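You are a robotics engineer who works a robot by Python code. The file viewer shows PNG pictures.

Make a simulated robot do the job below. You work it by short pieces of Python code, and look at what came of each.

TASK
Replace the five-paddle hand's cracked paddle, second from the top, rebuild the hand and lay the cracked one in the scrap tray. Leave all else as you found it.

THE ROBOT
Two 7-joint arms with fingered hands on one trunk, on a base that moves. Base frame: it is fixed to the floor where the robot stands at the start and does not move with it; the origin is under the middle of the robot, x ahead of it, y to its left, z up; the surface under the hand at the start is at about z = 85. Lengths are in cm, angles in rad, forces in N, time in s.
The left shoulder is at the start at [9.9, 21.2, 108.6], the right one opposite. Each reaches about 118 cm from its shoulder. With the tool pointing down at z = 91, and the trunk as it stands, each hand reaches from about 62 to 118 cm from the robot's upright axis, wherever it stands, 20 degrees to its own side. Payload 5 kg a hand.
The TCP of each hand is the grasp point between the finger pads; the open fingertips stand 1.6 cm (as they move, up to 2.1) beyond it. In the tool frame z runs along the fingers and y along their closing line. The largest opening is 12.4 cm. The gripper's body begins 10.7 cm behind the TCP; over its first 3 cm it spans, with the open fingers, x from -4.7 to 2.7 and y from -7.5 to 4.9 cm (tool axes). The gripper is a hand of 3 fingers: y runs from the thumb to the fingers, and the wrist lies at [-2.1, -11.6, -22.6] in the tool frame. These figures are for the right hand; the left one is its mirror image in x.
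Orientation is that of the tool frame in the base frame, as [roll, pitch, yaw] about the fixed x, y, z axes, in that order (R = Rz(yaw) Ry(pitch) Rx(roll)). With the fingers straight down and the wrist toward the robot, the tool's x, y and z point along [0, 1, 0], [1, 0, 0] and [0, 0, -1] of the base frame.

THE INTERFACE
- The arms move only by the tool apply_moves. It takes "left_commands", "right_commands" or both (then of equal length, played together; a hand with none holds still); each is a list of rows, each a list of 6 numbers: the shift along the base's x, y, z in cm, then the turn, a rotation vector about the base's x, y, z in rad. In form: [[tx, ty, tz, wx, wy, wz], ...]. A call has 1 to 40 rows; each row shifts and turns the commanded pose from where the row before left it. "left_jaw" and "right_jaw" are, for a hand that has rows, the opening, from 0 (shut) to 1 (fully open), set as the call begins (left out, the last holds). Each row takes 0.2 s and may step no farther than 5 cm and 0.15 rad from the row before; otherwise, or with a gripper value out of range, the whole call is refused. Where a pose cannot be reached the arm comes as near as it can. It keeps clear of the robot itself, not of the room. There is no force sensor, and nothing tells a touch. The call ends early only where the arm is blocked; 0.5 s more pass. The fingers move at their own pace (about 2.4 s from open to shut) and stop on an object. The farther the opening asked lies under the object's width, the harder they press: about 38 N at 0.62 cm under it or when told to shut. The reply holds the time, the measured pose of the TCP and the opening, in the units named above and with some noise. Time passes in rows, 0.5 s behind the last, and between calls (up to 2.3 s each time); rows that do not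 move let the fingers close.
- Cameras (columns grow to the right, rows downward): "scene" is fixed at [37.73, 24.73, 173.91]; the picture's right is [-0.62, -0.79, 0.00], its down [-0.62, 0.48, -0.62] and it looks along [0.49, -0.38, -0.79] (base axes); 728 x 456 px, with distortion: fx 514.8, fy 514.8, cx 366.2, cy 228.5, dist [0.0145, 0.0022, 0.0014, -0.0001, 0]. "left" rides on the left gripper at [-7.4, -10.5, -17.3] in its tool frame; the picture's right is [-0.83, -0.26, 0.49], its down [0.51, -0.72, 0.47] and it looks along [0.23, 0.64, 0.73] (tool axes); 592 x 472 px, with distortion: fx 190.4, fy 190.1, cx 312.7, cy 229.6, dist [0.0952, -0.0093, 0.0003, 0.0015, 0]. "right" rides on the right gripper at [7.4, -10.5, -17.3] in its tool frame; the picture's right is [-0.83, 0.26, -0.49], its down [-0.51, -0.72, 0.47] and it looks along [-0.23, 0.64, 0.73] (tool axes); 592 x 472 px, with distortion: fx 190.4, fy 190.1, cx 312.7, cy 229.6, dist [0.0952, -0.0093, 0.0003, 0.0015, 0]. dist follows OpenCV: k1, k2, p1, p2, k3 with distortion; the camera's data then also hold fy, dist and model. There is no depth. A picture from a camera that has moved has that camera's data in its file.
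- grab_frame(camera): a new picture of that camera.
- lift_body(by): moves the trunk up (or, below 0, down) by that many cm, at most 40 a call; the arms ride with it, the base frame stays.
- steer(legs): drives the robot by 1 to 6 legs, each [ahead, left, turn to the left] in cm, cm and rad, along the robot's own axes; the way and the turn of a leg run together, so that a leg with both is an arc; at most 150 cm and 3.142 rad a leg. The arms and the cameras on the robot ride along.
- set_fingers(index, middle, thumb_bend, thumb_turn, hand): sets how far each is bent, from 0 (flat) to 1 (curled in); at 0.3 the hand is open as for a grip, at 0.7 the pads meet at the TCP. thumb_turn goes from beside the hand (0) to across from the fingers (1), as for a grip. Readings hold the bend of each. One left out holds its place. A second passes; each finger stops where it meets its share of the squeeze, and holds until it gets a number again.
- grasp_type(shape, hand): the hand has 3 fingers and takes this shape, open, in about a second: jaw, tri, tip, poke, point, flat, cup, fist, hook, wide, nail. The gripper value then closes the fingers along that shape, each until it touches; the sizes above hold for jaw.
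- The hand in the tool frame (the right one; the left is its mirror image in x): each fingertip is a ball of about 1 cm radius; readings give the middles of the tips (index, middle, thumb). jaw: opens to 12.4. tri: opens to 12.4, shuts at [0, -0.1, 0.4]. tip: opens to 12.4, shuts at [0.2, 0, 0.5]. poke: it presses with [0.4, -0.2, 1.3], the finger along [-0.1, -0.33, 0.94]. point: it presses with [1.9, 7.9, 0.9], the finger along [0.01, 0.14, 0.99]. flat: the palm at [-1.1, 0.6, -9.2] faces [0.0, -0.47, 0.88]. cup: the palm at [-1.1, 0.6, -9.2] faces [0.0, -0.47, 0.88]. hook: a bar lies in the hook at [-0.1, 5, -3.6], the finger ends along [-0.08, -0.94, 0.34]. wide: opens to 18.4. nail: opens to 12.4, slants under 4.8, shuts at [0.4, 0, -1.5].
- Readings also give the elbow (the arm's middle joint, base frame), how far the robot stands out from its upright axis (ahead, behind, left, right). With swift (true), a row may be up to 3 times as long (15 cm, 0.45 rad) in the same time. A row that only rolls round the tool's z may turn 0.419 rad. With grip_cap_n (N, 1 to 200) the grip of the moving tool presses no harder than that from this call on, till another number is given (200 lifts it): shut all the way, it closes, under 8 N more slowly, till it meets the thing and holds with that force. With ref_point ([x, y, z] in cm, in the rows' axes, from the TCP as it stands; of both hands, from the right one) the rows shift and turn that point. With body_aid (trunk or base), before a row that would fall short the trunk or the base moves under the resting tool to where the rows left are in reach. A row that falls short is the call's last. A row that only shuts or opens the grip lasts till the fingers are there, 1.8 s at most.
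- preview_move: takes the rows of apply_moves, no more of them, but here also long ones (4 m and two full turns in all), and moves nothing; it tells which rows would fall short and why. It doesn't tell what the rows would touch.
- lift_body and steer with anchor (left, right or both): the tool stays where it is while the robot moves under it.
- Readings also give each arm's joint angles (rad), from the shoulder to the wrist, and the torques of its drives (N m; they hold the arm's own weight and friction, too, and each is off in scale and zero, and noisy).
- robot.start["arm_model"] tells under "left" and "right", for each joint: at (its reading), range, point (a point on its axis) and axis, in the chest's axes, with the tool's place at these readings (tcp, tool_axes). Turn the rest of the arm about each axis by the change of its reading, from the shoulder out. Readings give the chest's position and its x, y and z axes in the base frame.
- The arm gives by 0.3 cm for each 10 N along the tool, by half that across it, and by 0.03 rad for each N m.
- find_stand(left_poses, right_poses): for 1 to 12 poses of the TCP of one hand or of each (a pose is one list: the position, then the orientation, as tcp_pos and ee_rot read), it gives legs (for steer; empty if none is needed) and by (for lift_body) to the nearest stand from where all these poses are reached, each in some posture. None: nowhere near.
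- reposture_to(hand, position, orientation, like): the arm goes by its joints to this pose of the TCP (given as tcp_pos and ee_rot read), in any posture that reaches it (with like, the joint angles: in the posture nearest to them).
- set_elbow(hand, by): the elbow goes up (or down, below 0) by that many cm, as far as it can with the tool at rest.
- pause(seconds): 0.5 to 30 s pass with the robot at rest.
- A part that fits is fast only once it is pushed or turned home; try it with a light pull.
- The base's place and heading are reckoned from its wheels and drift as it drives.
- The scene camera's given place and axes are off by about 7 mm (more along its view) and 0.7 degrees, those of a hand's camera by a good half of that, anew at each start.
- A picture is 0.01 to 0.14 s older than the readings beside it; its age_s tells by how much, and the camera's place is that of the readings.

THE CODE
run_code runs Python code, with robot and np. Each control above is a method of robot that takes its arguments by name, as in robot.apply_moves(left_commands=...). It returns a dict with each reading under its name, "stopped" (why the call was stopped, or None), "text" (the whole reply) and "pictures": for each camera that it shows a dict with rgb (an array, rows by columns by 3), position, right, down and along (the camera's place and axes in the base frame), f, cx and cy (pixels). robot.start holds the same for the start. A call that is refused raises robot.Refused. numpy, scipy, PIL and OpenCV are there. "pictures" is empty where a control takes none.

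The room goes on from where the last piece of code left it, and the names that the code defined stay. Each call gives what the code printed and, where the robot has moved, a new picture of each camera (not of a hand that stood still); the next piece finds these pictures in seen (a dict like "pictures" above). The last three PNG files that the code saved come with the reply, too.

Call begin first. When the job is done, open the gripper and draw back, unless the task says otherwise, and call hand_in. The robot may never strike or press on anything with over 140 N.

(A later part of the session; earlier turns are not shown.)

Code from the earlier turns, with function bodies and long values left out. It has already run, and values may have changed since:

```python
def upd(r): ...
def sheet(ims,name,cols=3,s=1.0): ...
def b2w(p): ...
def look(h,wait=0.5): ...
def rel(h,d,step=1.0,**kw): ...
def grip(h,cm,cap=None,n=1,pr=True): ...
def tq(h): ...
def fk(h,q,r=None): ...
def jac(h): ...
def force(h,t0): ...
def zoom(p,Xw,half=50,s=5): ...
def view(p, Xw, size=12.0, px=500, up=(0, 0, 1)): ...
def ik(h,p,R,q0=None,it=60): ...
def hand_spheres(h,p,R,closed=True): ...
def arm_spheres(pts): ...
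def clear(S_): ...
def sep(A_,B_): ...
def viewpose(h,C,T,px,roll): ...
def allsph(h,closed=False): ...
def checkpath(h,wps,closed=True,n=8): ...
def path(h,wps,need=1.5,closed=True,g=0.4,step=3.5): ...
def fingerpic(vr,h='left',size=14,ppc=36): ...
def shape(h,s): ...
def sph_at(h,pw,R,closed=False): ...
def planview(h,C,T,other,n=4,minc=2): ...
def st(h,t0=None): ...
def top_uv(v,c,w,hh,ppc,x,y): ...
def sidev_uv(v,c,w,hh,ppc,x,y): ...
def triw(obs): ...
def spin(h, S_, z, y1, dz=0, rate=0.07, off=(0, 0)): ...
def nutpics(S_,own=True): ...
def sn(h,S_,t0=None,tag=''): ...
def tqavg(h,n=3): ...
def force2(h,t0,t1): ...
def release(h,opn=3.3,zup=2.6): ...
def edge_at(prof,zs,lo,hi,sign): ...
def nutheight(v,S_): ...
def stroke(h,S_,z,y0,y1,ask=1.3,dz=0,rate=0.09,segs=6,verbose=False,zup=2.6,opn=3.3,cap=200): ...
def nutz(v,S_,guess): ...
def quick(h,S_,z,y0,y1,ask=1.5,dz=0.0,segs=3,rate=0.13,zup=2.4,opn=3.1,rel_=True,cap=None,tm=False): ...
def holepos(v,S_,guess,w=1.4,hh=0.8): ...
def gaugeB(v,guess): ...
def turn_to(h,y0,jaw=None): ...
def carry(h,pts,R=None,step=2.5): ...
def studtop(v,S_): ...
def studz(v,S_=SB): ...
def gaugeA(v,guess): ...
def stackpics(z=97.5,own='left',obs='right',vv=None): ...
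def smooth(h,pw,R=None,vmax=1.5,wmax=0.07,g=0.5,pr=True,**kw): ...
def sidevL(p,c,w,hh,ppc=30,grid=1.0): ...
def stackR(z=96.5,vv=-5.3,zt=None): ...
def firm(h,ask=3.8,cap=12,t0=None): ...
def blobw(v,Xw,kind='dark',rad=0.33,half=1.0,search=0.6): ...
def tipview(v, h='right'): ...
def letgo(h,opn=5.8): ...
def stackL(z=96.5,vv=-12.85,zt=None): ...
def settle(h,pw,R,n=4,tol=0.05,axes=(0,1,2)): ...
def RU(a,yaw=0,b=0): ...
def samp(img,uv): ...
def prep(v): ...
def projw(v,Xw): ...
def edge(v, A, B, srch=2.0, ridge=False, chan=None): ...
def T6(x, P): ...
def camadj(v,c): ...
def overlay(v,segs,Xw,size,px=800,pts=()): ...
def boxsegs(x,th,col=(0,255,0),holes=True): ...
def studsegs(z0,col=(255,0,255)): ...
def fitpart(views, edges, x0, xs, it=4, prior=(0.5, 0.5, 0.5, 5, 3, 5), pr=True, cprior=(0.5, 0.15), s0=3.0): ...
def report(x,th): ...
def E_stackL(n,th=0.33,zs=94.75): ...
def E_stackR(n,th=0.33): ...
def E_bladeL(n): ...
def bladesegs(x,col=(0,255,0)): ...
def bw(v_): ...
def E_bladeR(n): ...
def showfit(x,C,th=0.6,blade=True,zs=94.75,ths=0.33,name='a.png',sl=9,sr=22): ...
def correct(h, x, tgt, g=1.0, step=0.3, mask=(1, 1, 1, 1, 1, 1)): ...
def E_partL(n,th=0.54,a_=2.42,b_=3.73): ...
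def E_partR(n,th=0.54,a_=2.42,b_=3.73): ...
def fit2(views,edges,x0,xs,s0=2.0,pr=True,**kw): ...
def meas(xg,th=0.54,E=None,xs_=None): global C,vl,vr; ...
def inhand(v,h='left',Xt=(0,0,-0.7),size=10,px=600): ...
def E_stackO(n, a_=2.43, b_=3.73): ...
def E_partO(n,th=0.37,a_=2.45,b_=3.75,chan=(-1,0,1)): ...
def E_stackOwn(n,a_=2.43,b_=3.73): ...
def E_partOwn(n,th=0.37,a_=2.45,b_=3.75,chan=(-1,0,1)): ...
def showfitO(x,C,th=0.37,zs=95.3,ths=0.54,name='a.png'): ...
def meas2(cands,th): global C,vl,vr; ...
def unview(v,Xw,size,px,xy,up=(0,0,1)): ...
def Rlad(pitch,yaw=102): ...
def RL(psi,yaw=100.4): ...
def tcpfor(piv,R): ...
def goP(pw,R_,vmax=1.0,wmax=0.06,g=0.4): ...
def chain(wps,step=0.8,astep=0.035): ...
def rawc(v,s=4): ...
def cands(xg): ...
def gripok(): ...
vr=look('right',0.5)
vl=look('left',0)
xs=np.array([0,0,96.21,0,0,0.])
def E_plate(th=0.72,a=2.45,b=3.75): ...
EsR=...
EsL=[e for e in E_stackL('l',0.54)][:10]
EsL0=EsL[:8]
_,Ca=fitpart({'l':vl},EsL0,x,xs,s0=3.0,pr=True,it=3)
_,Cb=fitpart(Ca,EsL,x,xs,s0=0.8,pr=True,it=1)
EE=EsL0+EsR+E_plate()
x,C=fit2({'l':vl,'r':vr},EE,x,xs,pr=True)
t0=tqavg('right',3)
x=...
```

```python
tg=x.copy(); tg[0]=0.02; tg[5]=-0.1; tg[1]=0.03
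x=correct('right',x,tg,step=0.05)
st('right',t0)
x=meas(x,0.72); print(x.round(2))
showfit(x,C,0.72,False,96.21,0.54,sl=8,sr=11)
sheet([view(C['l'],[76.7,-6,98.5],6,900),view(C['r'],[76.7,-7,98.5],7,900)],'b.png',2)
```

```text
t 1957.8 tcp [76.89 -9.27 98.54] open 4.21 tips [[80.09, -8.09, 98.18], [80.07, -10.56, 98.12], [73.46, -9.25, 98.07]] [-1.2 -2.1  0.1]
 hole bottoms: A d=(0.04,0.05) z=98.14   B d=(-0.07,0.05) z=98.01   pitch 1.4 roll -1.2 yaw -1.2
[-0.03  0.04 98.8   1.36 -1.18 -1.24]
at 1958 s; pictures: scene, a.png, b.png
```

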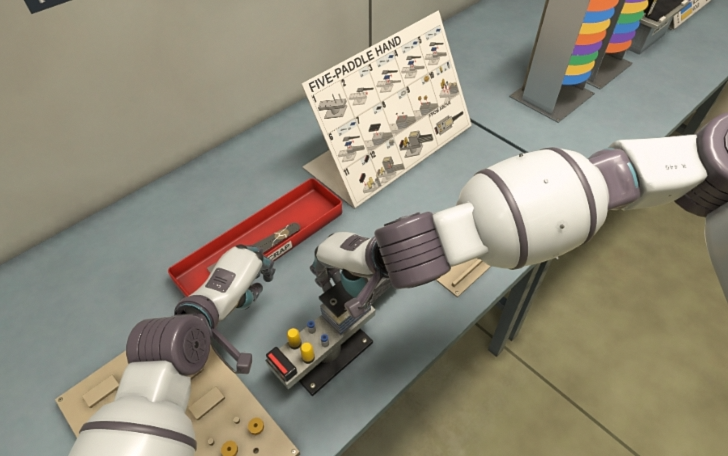

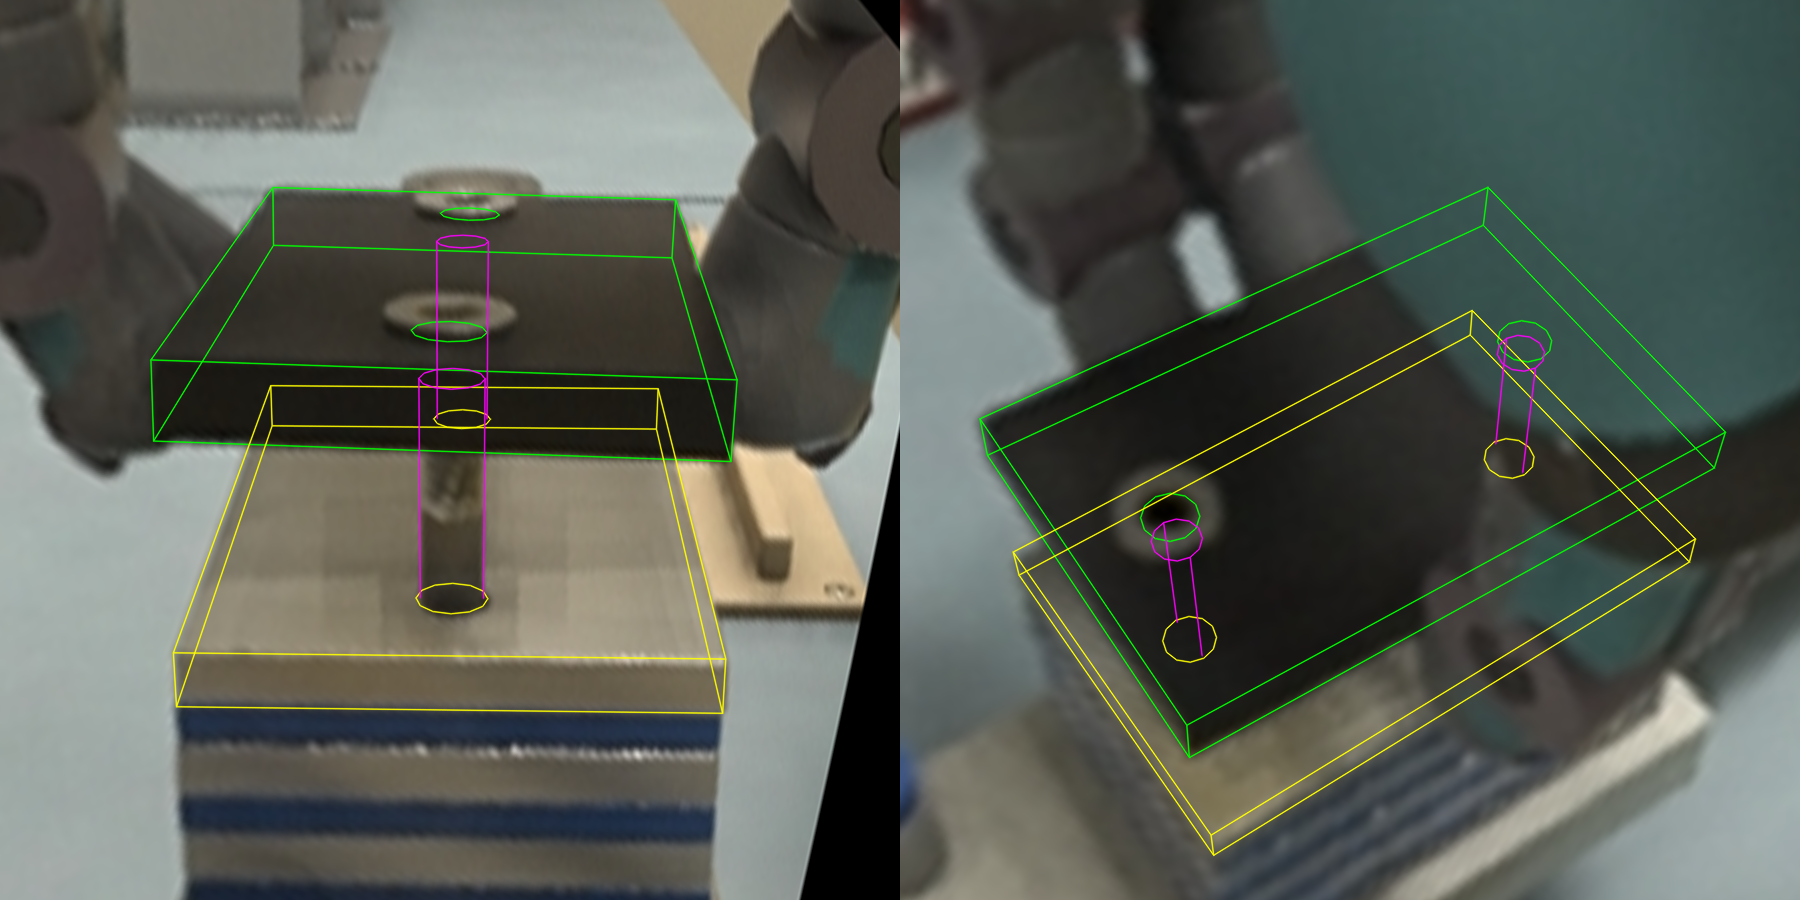

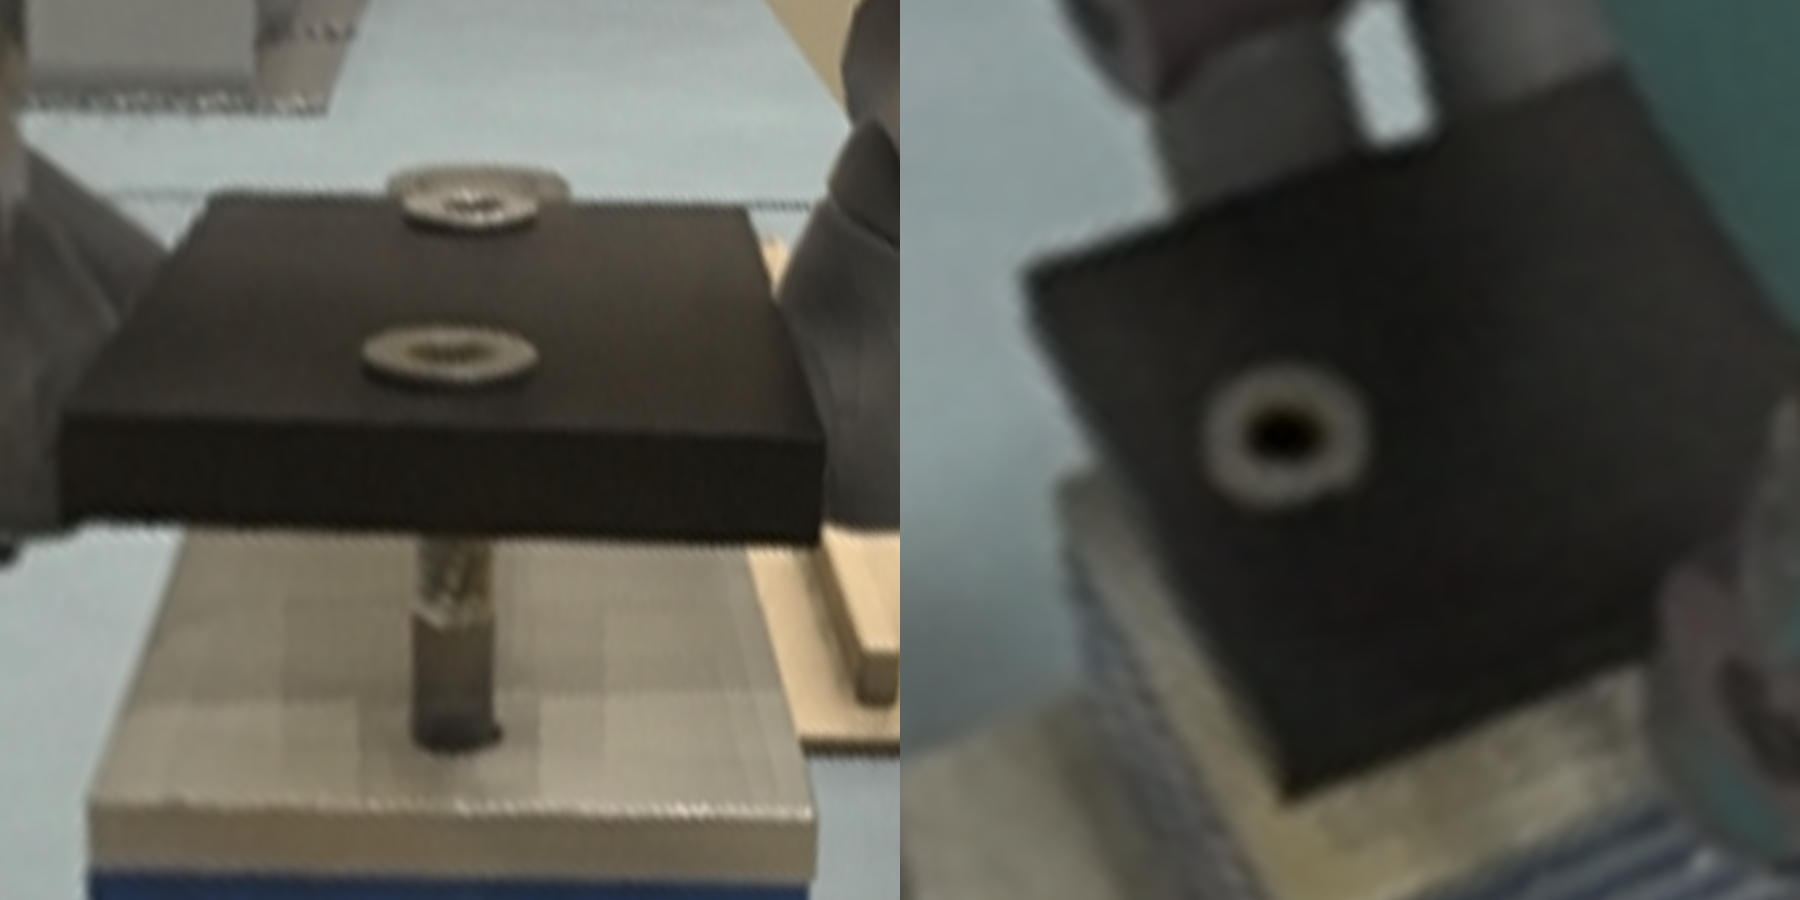

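```python
tg=x.copy(); tg[0]=-0.01; tg[5]=-0.7; tg[1]=0.05; tg[3]=0.3; tg[4]=0; tg[2]-=0.1
x=correct('right',x,tg,step=0.05)
st('right',t0)
x=meas(x,0.72); print(x.round(2))
ims=[view(C['l'],[76.7,-8,98.5],6,600),view(C['r'],[76.7,-7,98.5],6,600)]
for i in range(2):
    f=force('right',t0)
    if f[2]>3 or abs(x[3])>2 or abs(x[4])>2: break
    rel('right',[0,0,-0.2],step=0.1,pr=False); upd(robot.pause(seconds=0.5)); st('right',t0)
    x=meas(x+np.array([0,0,-0.2,0,0,0]),0.72); print(x.round(2))
    ims+=[view(C['l'],[76.7,-8,98.5],6,600),view(C['r'],[76.7,-7,98.5],6,600)]
showfit(x,C,0.72,False,96.21,0.54,sl=8,sr=11)
sheet(ims[0::2]+ims[1::2],'b.png',len(ims)//2)
```

```text
t 1959.6 tcp [76.93 -9.23 98.58] open 4.21 tips [[80.12, -8.04, 98.14], [80.11, -10.51, 98.13], [73.5, -9.22, 98.16]] [-1.3 -1.3  0.4]
 hole bottoms: A d=(0.06,0.07) z=98.08   B d=(-0.06,0.07) z=97.99   pitch 1.0 roll 0.0 yaw -1.3
[ 0.    0.06 98.75  1.02  0.05 -1.26]
  t 1961.5 tcp [76.93 -9.23 98.44] open 4.21 tips [[80.12, -8.04, 98.0], [80.11, -10.51, 97.99], [73.52, -9.08, 97.97]] [-0.9 -1.4  1. ]
 hole bottoms: A d=(0.04,0.07) z=97.82   B d=(-0.06,0.07) z=97.79   pitch 0.3 roll -0.2 yaw -1.1
[-0.01  0.06 98.53  0.31 -0.21 -1.14]
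  t 1963.4 tcp [76.97 -9.2  98.18] open 4.21 tips [[80.16, -8.01, 97.74], [80.14, -10.48, 97.73], [73.55, -9.06, 97.71]] [-0.5 -0.6  0.5]
 hole bottoms: A d=(0.05,0.07) z=97.65   B d=(-0.04,0.07) z=97.56   pitch 0.9 roll -0.2 yaw -1.1
[ 0.    0.06 98.32  0.94 -0.2  -1.07]
at 1964 s; pictures: scene, right, a.png, b.png
```

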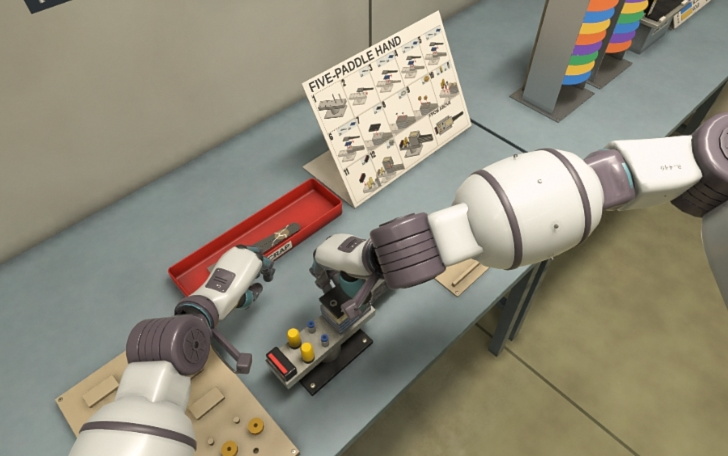

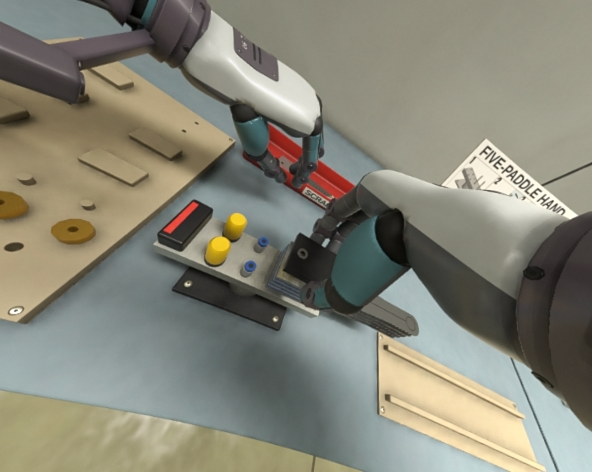

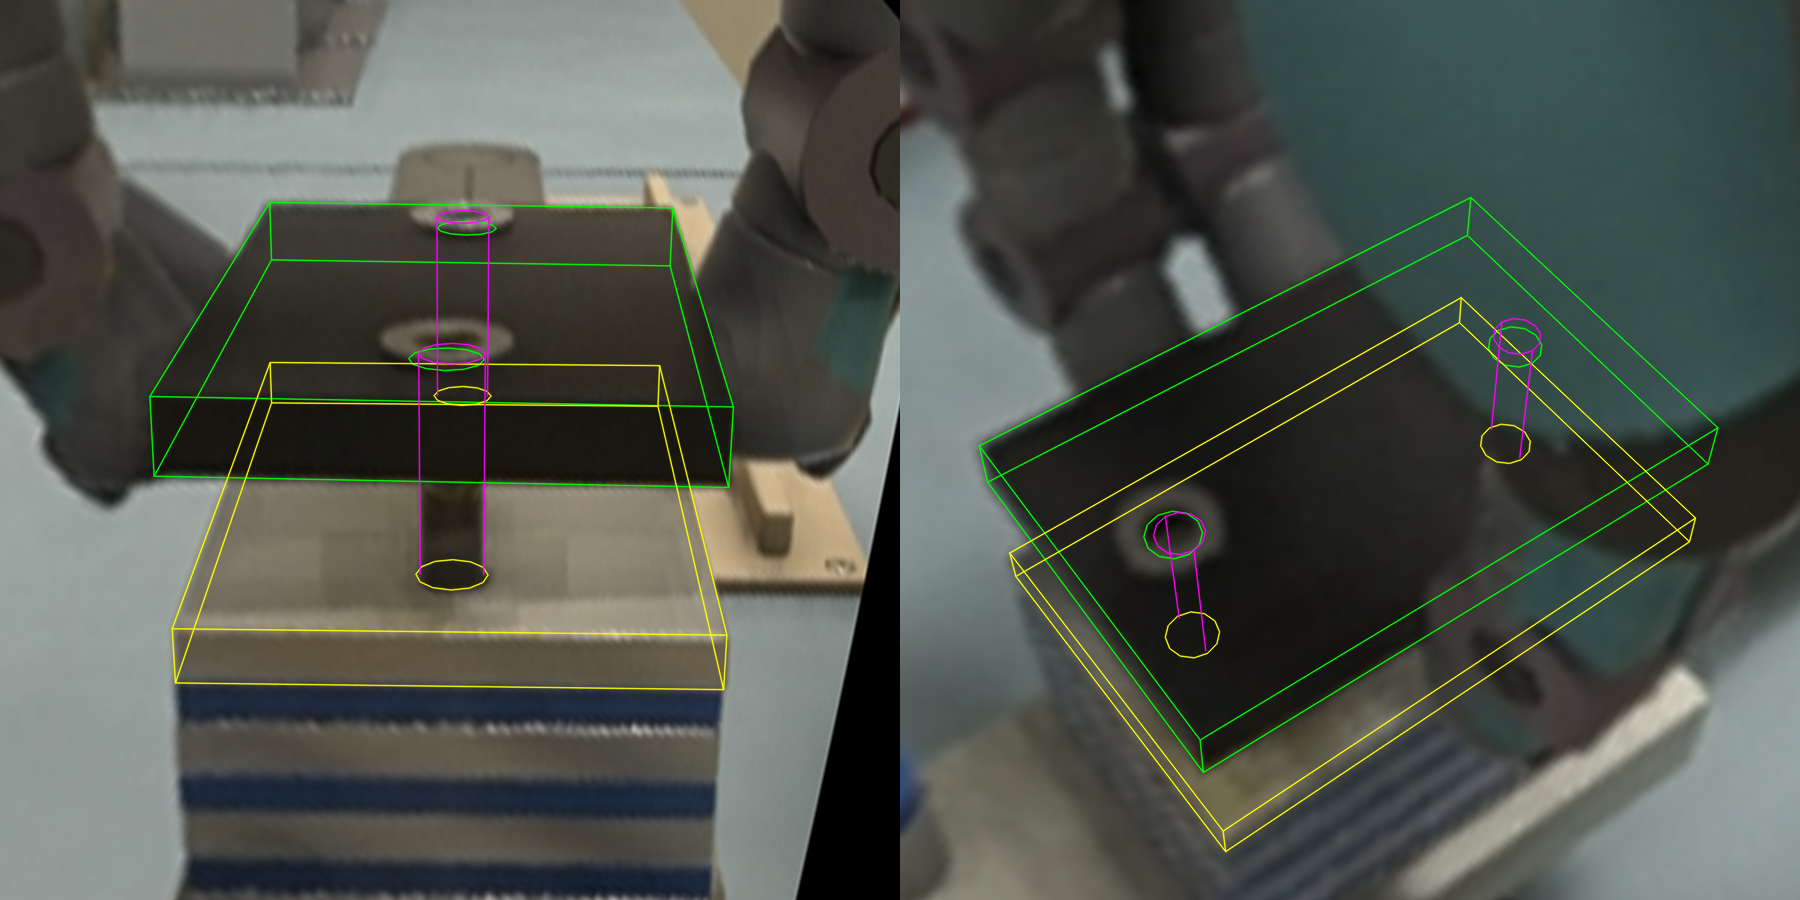

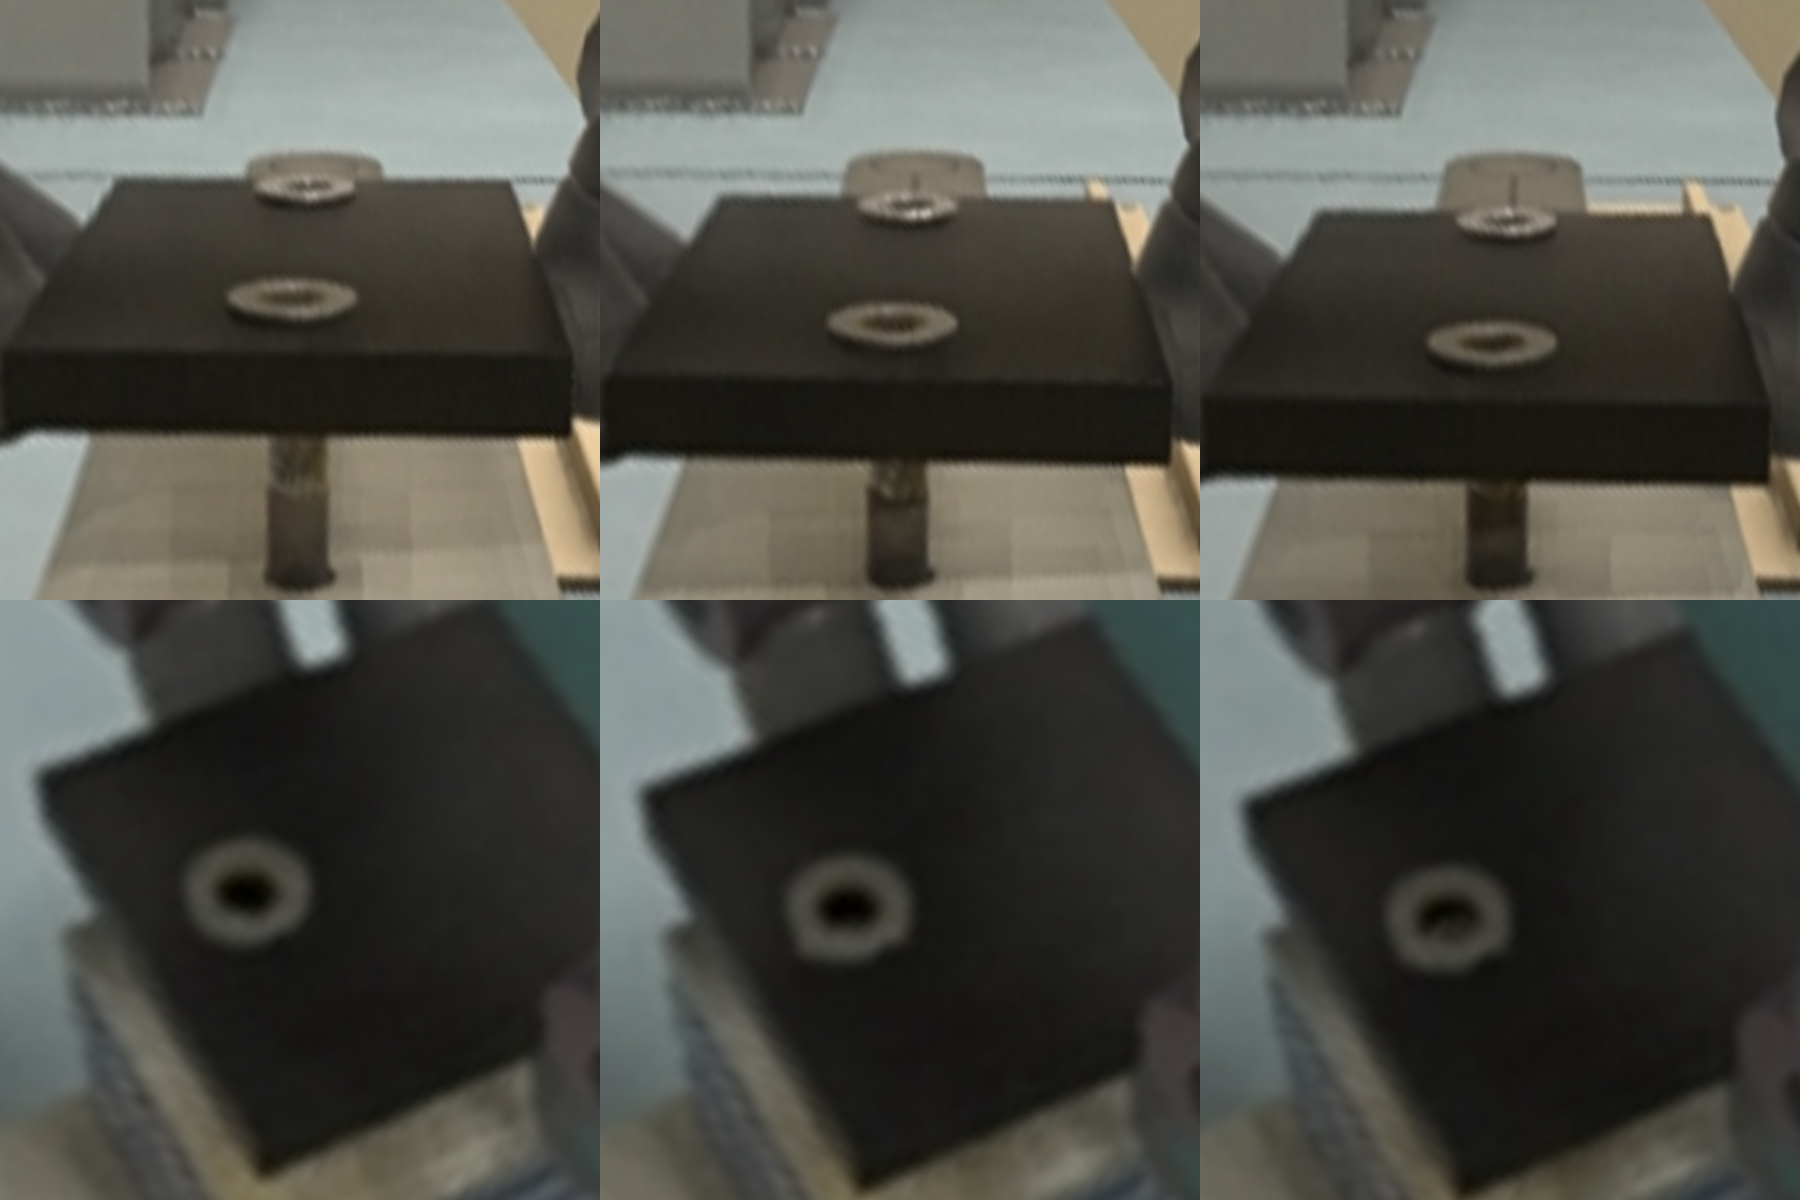

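```python
tg=x.copy(); tg[0]=-0.01; tg[5]=-0.5; tg[1]=0.05; tg[3]=0.5
x=correct('right',x,tg,step=0.05)
st('right',t0)
x=meas(x,0.72); print(x.round(2))
ims=[view(C['l'],[76.7,-8,98.5],5,600),view(C['r'],[76.7,-7,98.3],5,600)]
for i in range(2):
    f=force('right',t0)
    if f[2]>3 or abs(x[3])>2 or abs(x[4])>2: break
    rel('right',[0,0,-0.15],step=0.05,pr=False); upd(robot.pause(seconds=0.5)); st('right',t0)
    x=meas(x+np.array([0,0,-0.15,0,0,0]),0.72); print(x.round(2))
    ims+=[view(C['l'],[76.7,-8,98.5],5,600),view(C['r'],[76.7,-7,98.3],5,600)]
sheet(ims[0::2]+ims[1::2],'b.png',len(ims)//2)
```

```text
t 1964.8 tcp [77.01 -9.19 98.16] open 4.21 tips [[80.18, -7.96, 97.7], [80.2, -10.43, 97.71], [73.59, -9.12, 97.7]] [-0.2 -0.7 -0.4]
 hole bottoms: A d=(-0.10,0.15) z=97.63   B d=(-0.22,0.15) z=97.58   pitch 0.6 roll 0.9 yaw -1.3
[-0.15  0.15 98.33  0.56  0.88 -1.34]
  t 1966.7 tcp [76.96 -9.26 98.07] open 4.19 tips [[80.09, -8.04, 97.56], [80.16, -10.5, 97.63], [73.54, -9.26, 97.62]] [-0.5 -0.7  0.2]
 hole bottoms: A d=(-0.14,0.14) z=97.41   B d=(-0.24,0.14) z=97.29   pitch 1.4 roll 1.2 yaw -1.1
[-0.17  0.12 98.07  1.41  1.21 -1.08]
  t 1968.6 tcp [76.83 -9.16 97.84] open 4.19 tips [[79.96, -7.93, 97.32], [80.03, -10.39, 97.39], [73.41, -9.16, 97.4]] [-0.5 -0.6 -0.1]
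 hole bottoms: A d=(-0.08,0.10) z=97.25   B d=(-0.09,0.10) z=97.16   pitch 1.1 roll 0.9 yaw -0.1
[-0.07  0.09 97.93  1.07  0.88 -0.11]
at 1969 s; pictures: scene, right, b.png
```

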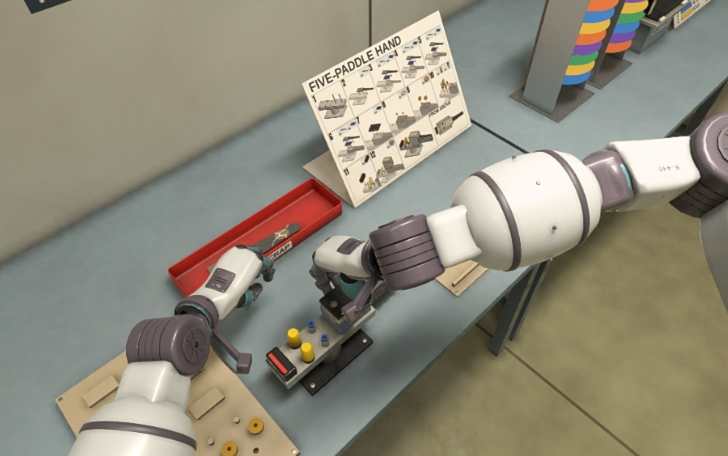

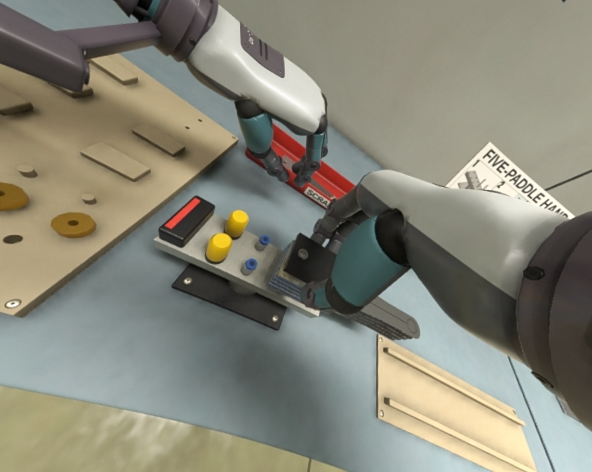

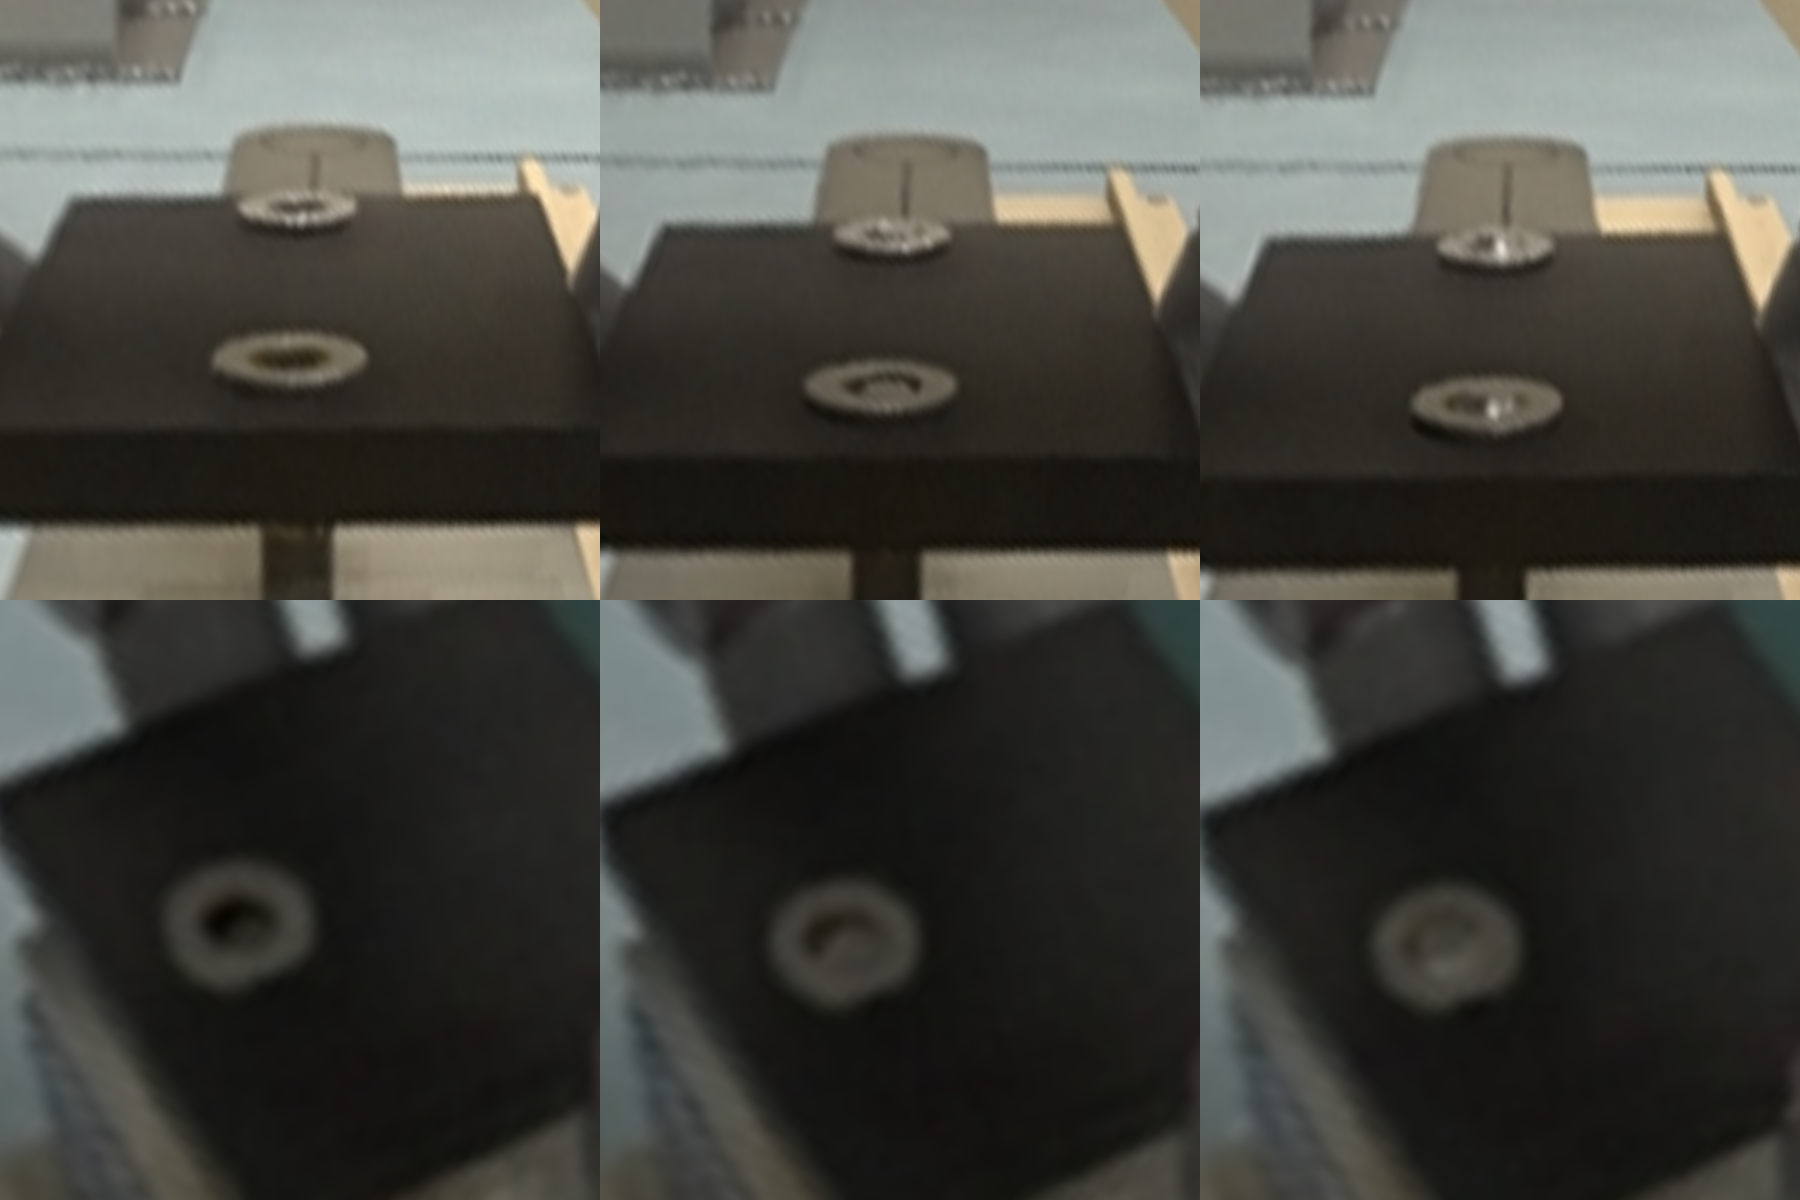

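```python
CL0=C['l']
EsL1=EsL[4:8]
def fresh(Cref,v):
    q={k:Cref[k] for k in Cref if k not in('sp','rgb')}; q['rgb']=v['rgb']; return q
ims=[]
for i in range(3):
    rel('right',[0,0,-0.15],step=0.05,pr=False); upd(robot.pause(seconds=0.5)); st('right',t0)
    vr=look('right',0.5); vl=look('left',0)
    ims+=[view(fresh(CL0,vl),[76.7,-8,97.8],6,600),view(vr,[76.7,-7,97.8],6,600)]
    f=force('right',t0)
    if f[2]>2.5: break
sheet(ims[0::2]+ims[1::2],'b.png',len(ims)//2)
```

```text
t 1970.5 tcp [76.84 -9.19 97.72] open 4.19 tips [[79.97, -7.96, 97.2], [80.03, -10.42, 97.27], [73.42, -9.19, 97.28]] [-0.4 -0.6 -0. ]
  t 1972.5 tcp [76.85 -9.19 97.68] open 4.19 tips [[79.98, -7.96, 97.17], [80.04, -10.42, 97.24], [73.43, -9.19, 97.23]] [-0.2 -0.2  2.5]
  t 1974.4 tcp [76.88 -9.31 97.59] open 4.29 tips [[80.0, -8.09, 97.08], [80.07, -10.55, 97.15], [73.57, -9.21, 97.18]] [ 0.2 -0.7  5.5]
at 1975 s; pictures: scene, b.png
```

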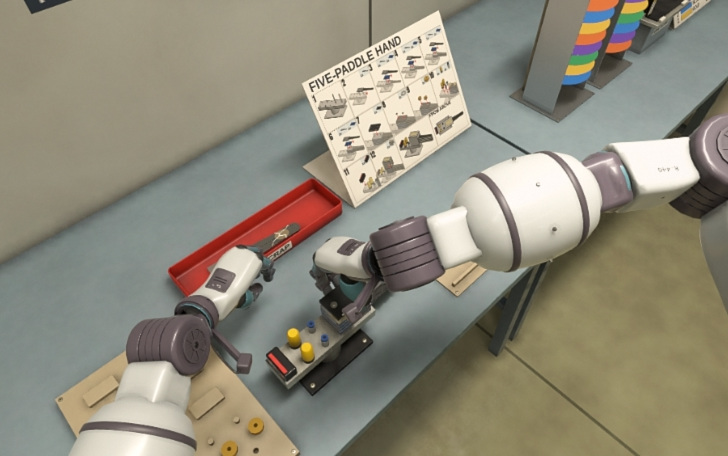

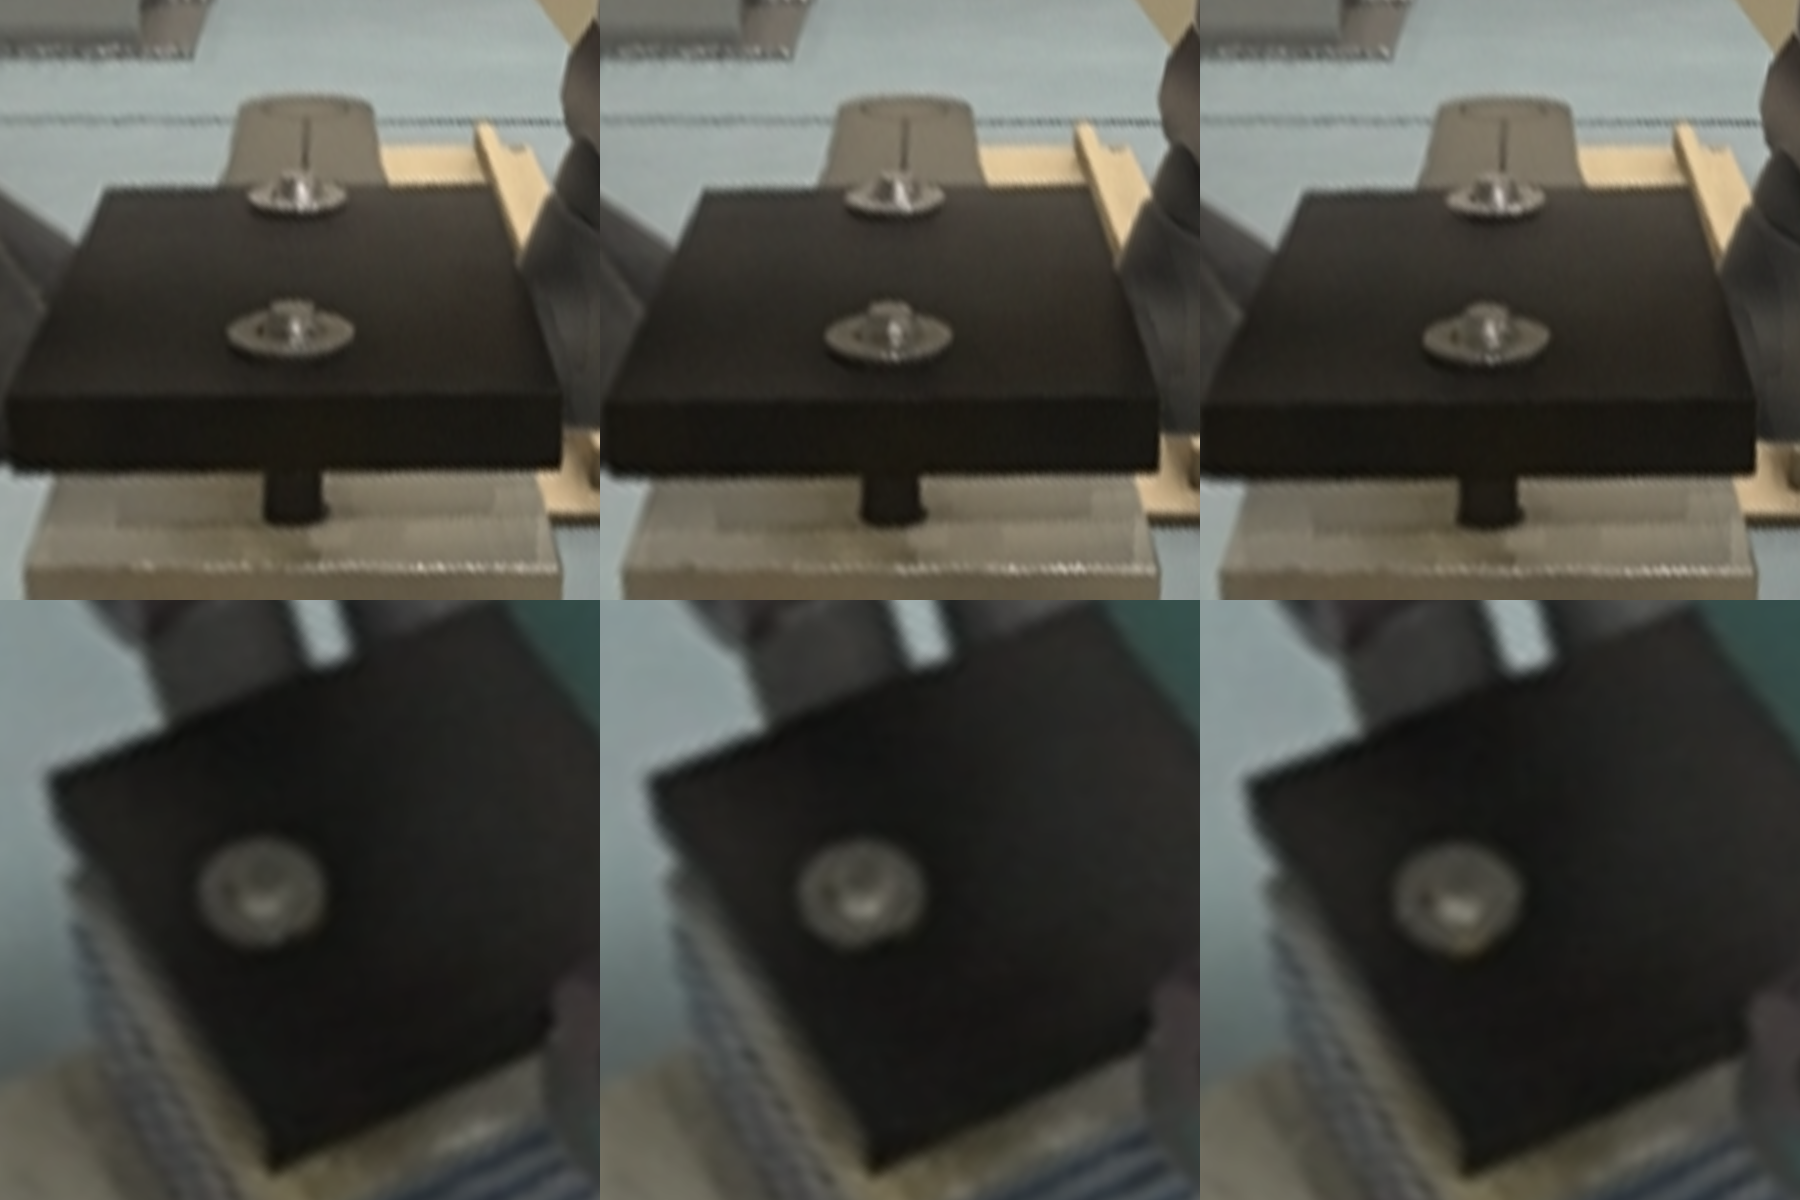

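```python
CLg=Cb['l']
EpL=[e for e in E_plate() if e[0]=='l']
def measL(xg,pr=True):
    global vl,vr,C
    vr=look('right',0.5); vl=look('left',0)
    x,C=fitpart({'l':fresh(CLg,vl)},EsL1+EpL,xg,xs,s0=2.0,pr=False,cprior=(0.05,0.01),prior=(0.5,0.15,0.5,5,3,5)); C['r']=vr
    if pr: report(x,0.72)
    return x
x=measL(np.array([0.05,0.06,97.85,0.5,0.5,0])); print(x.round(2))
rel('right',[0,0,0.15],step=0.08,pr=False); upd(robot.pause(seconds=0.5)); st('right',t0)
x=measL(x); print(x.round(2))
showfit(x,C,0.72,False,96.21,0.54,sl=8,sr=11)
```

```text
hole bottoms: A d=(0.05,0.09) z=97.13   B d=(-0.08,0.09) z=97.16   pitch -0.2 roll 2.2 yaw -1.5
[ 0.01  0.09 97.86 -0.24  2.17 -1.49]
  t 1976.5 tcp [76.87 -9.29 97.61] open 4.31 tips [[80.0, -8.07, 97.1], [80.06, -10.53, 97.17], [73.52, -9.37, 97.34]] [ 1.  -0.4  2.9]
 hole bottoms: A d=(0.05,0.08) z=97.13   B d=(-0.05,0.08) z=97.16   pitch -0.2 roll 2.1 yaw -1.1
[ 0.03  0.09 97.86 -0.22  2.06 -1.13]
at 1977 s; pictures: scene, a.png
```

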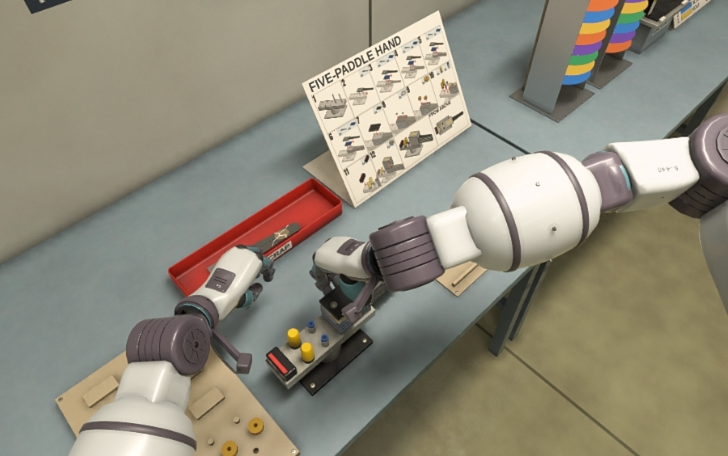

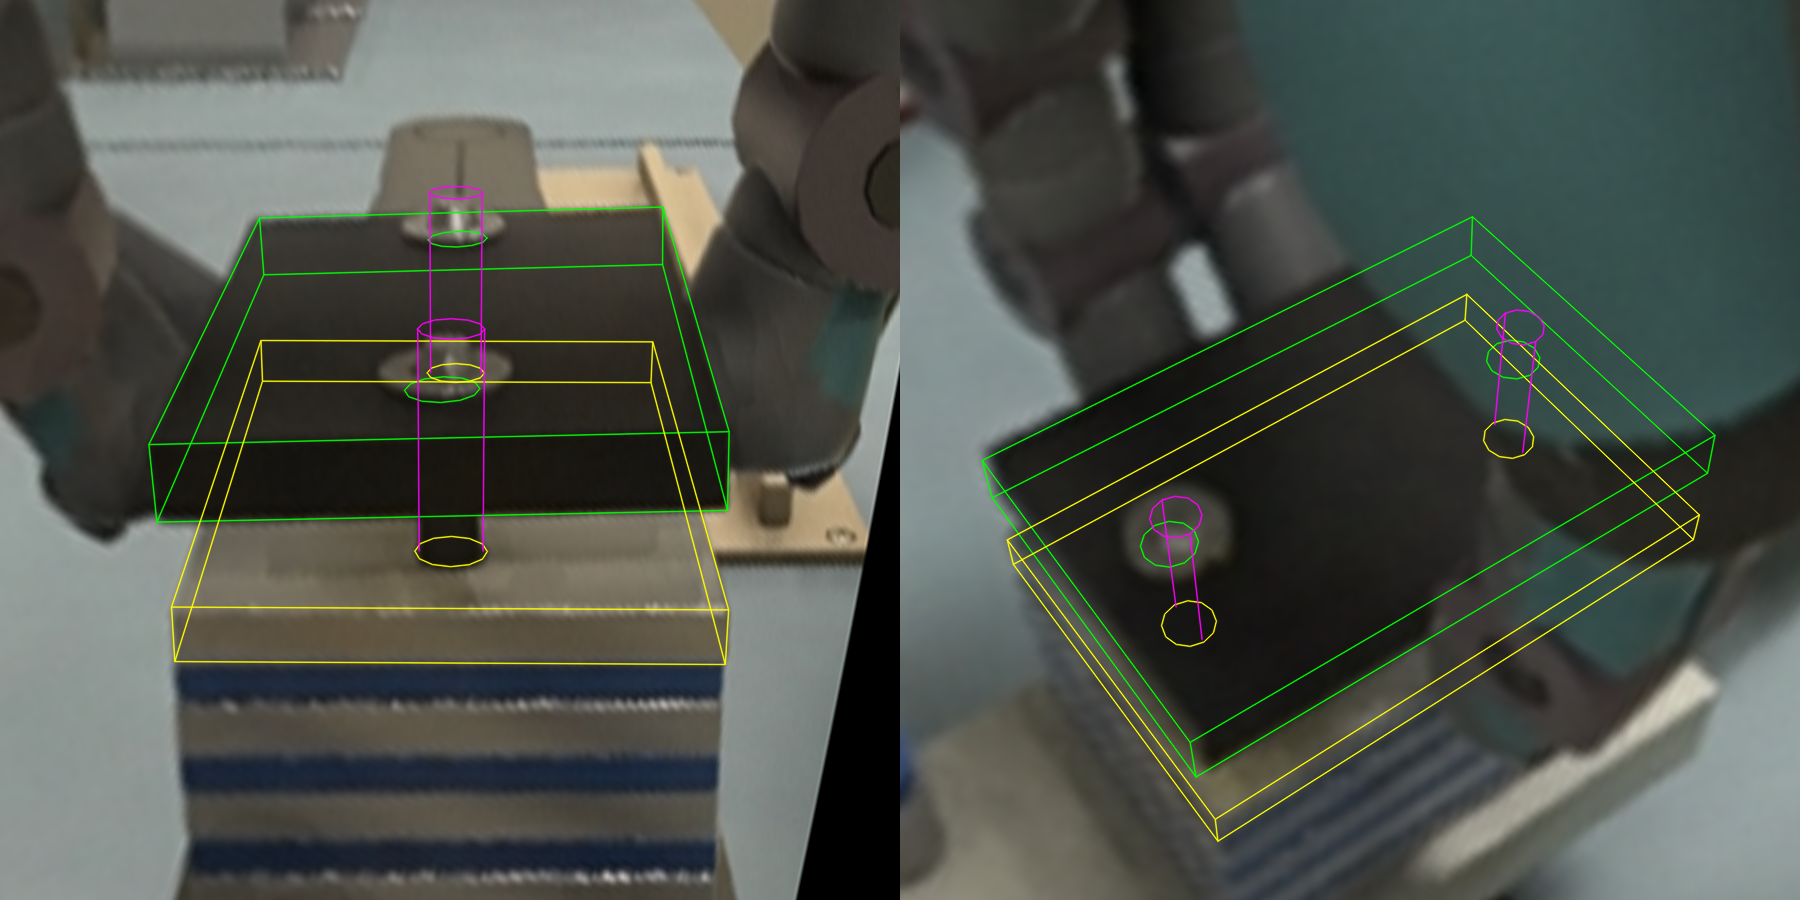

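```python
tg=x.copy(); tg[0]=0.0; tg[5]=0.3; tg[4]=0.3
x=correct('right',x,tg,step=0.05); st('right',t0)
x=measL(x); print(x.round(2))
showfit(x,C,0.72,False,96.21,0.54,sl=8,sr=11)
```

```text
t 1978.3 tcp [76.86 -9.3  97.61] open 4.31 tips [[79.97, -8.01, 97.2], [80.09, -10.47, 97.27], [73.51, -9.32, 97.19]] [-0.1 -1.1  2.8]
 hole bottoms: A d=(0.01,0.09) z=97.13   B d=(-0.07,0.09) z=97.16   pitch -0.2 roll 0.8 yaw -0.9
[-0.02  0.09 97.86 -0.24  0.78 -0.93]
at 1979 s; pictures: scene, a.png
```

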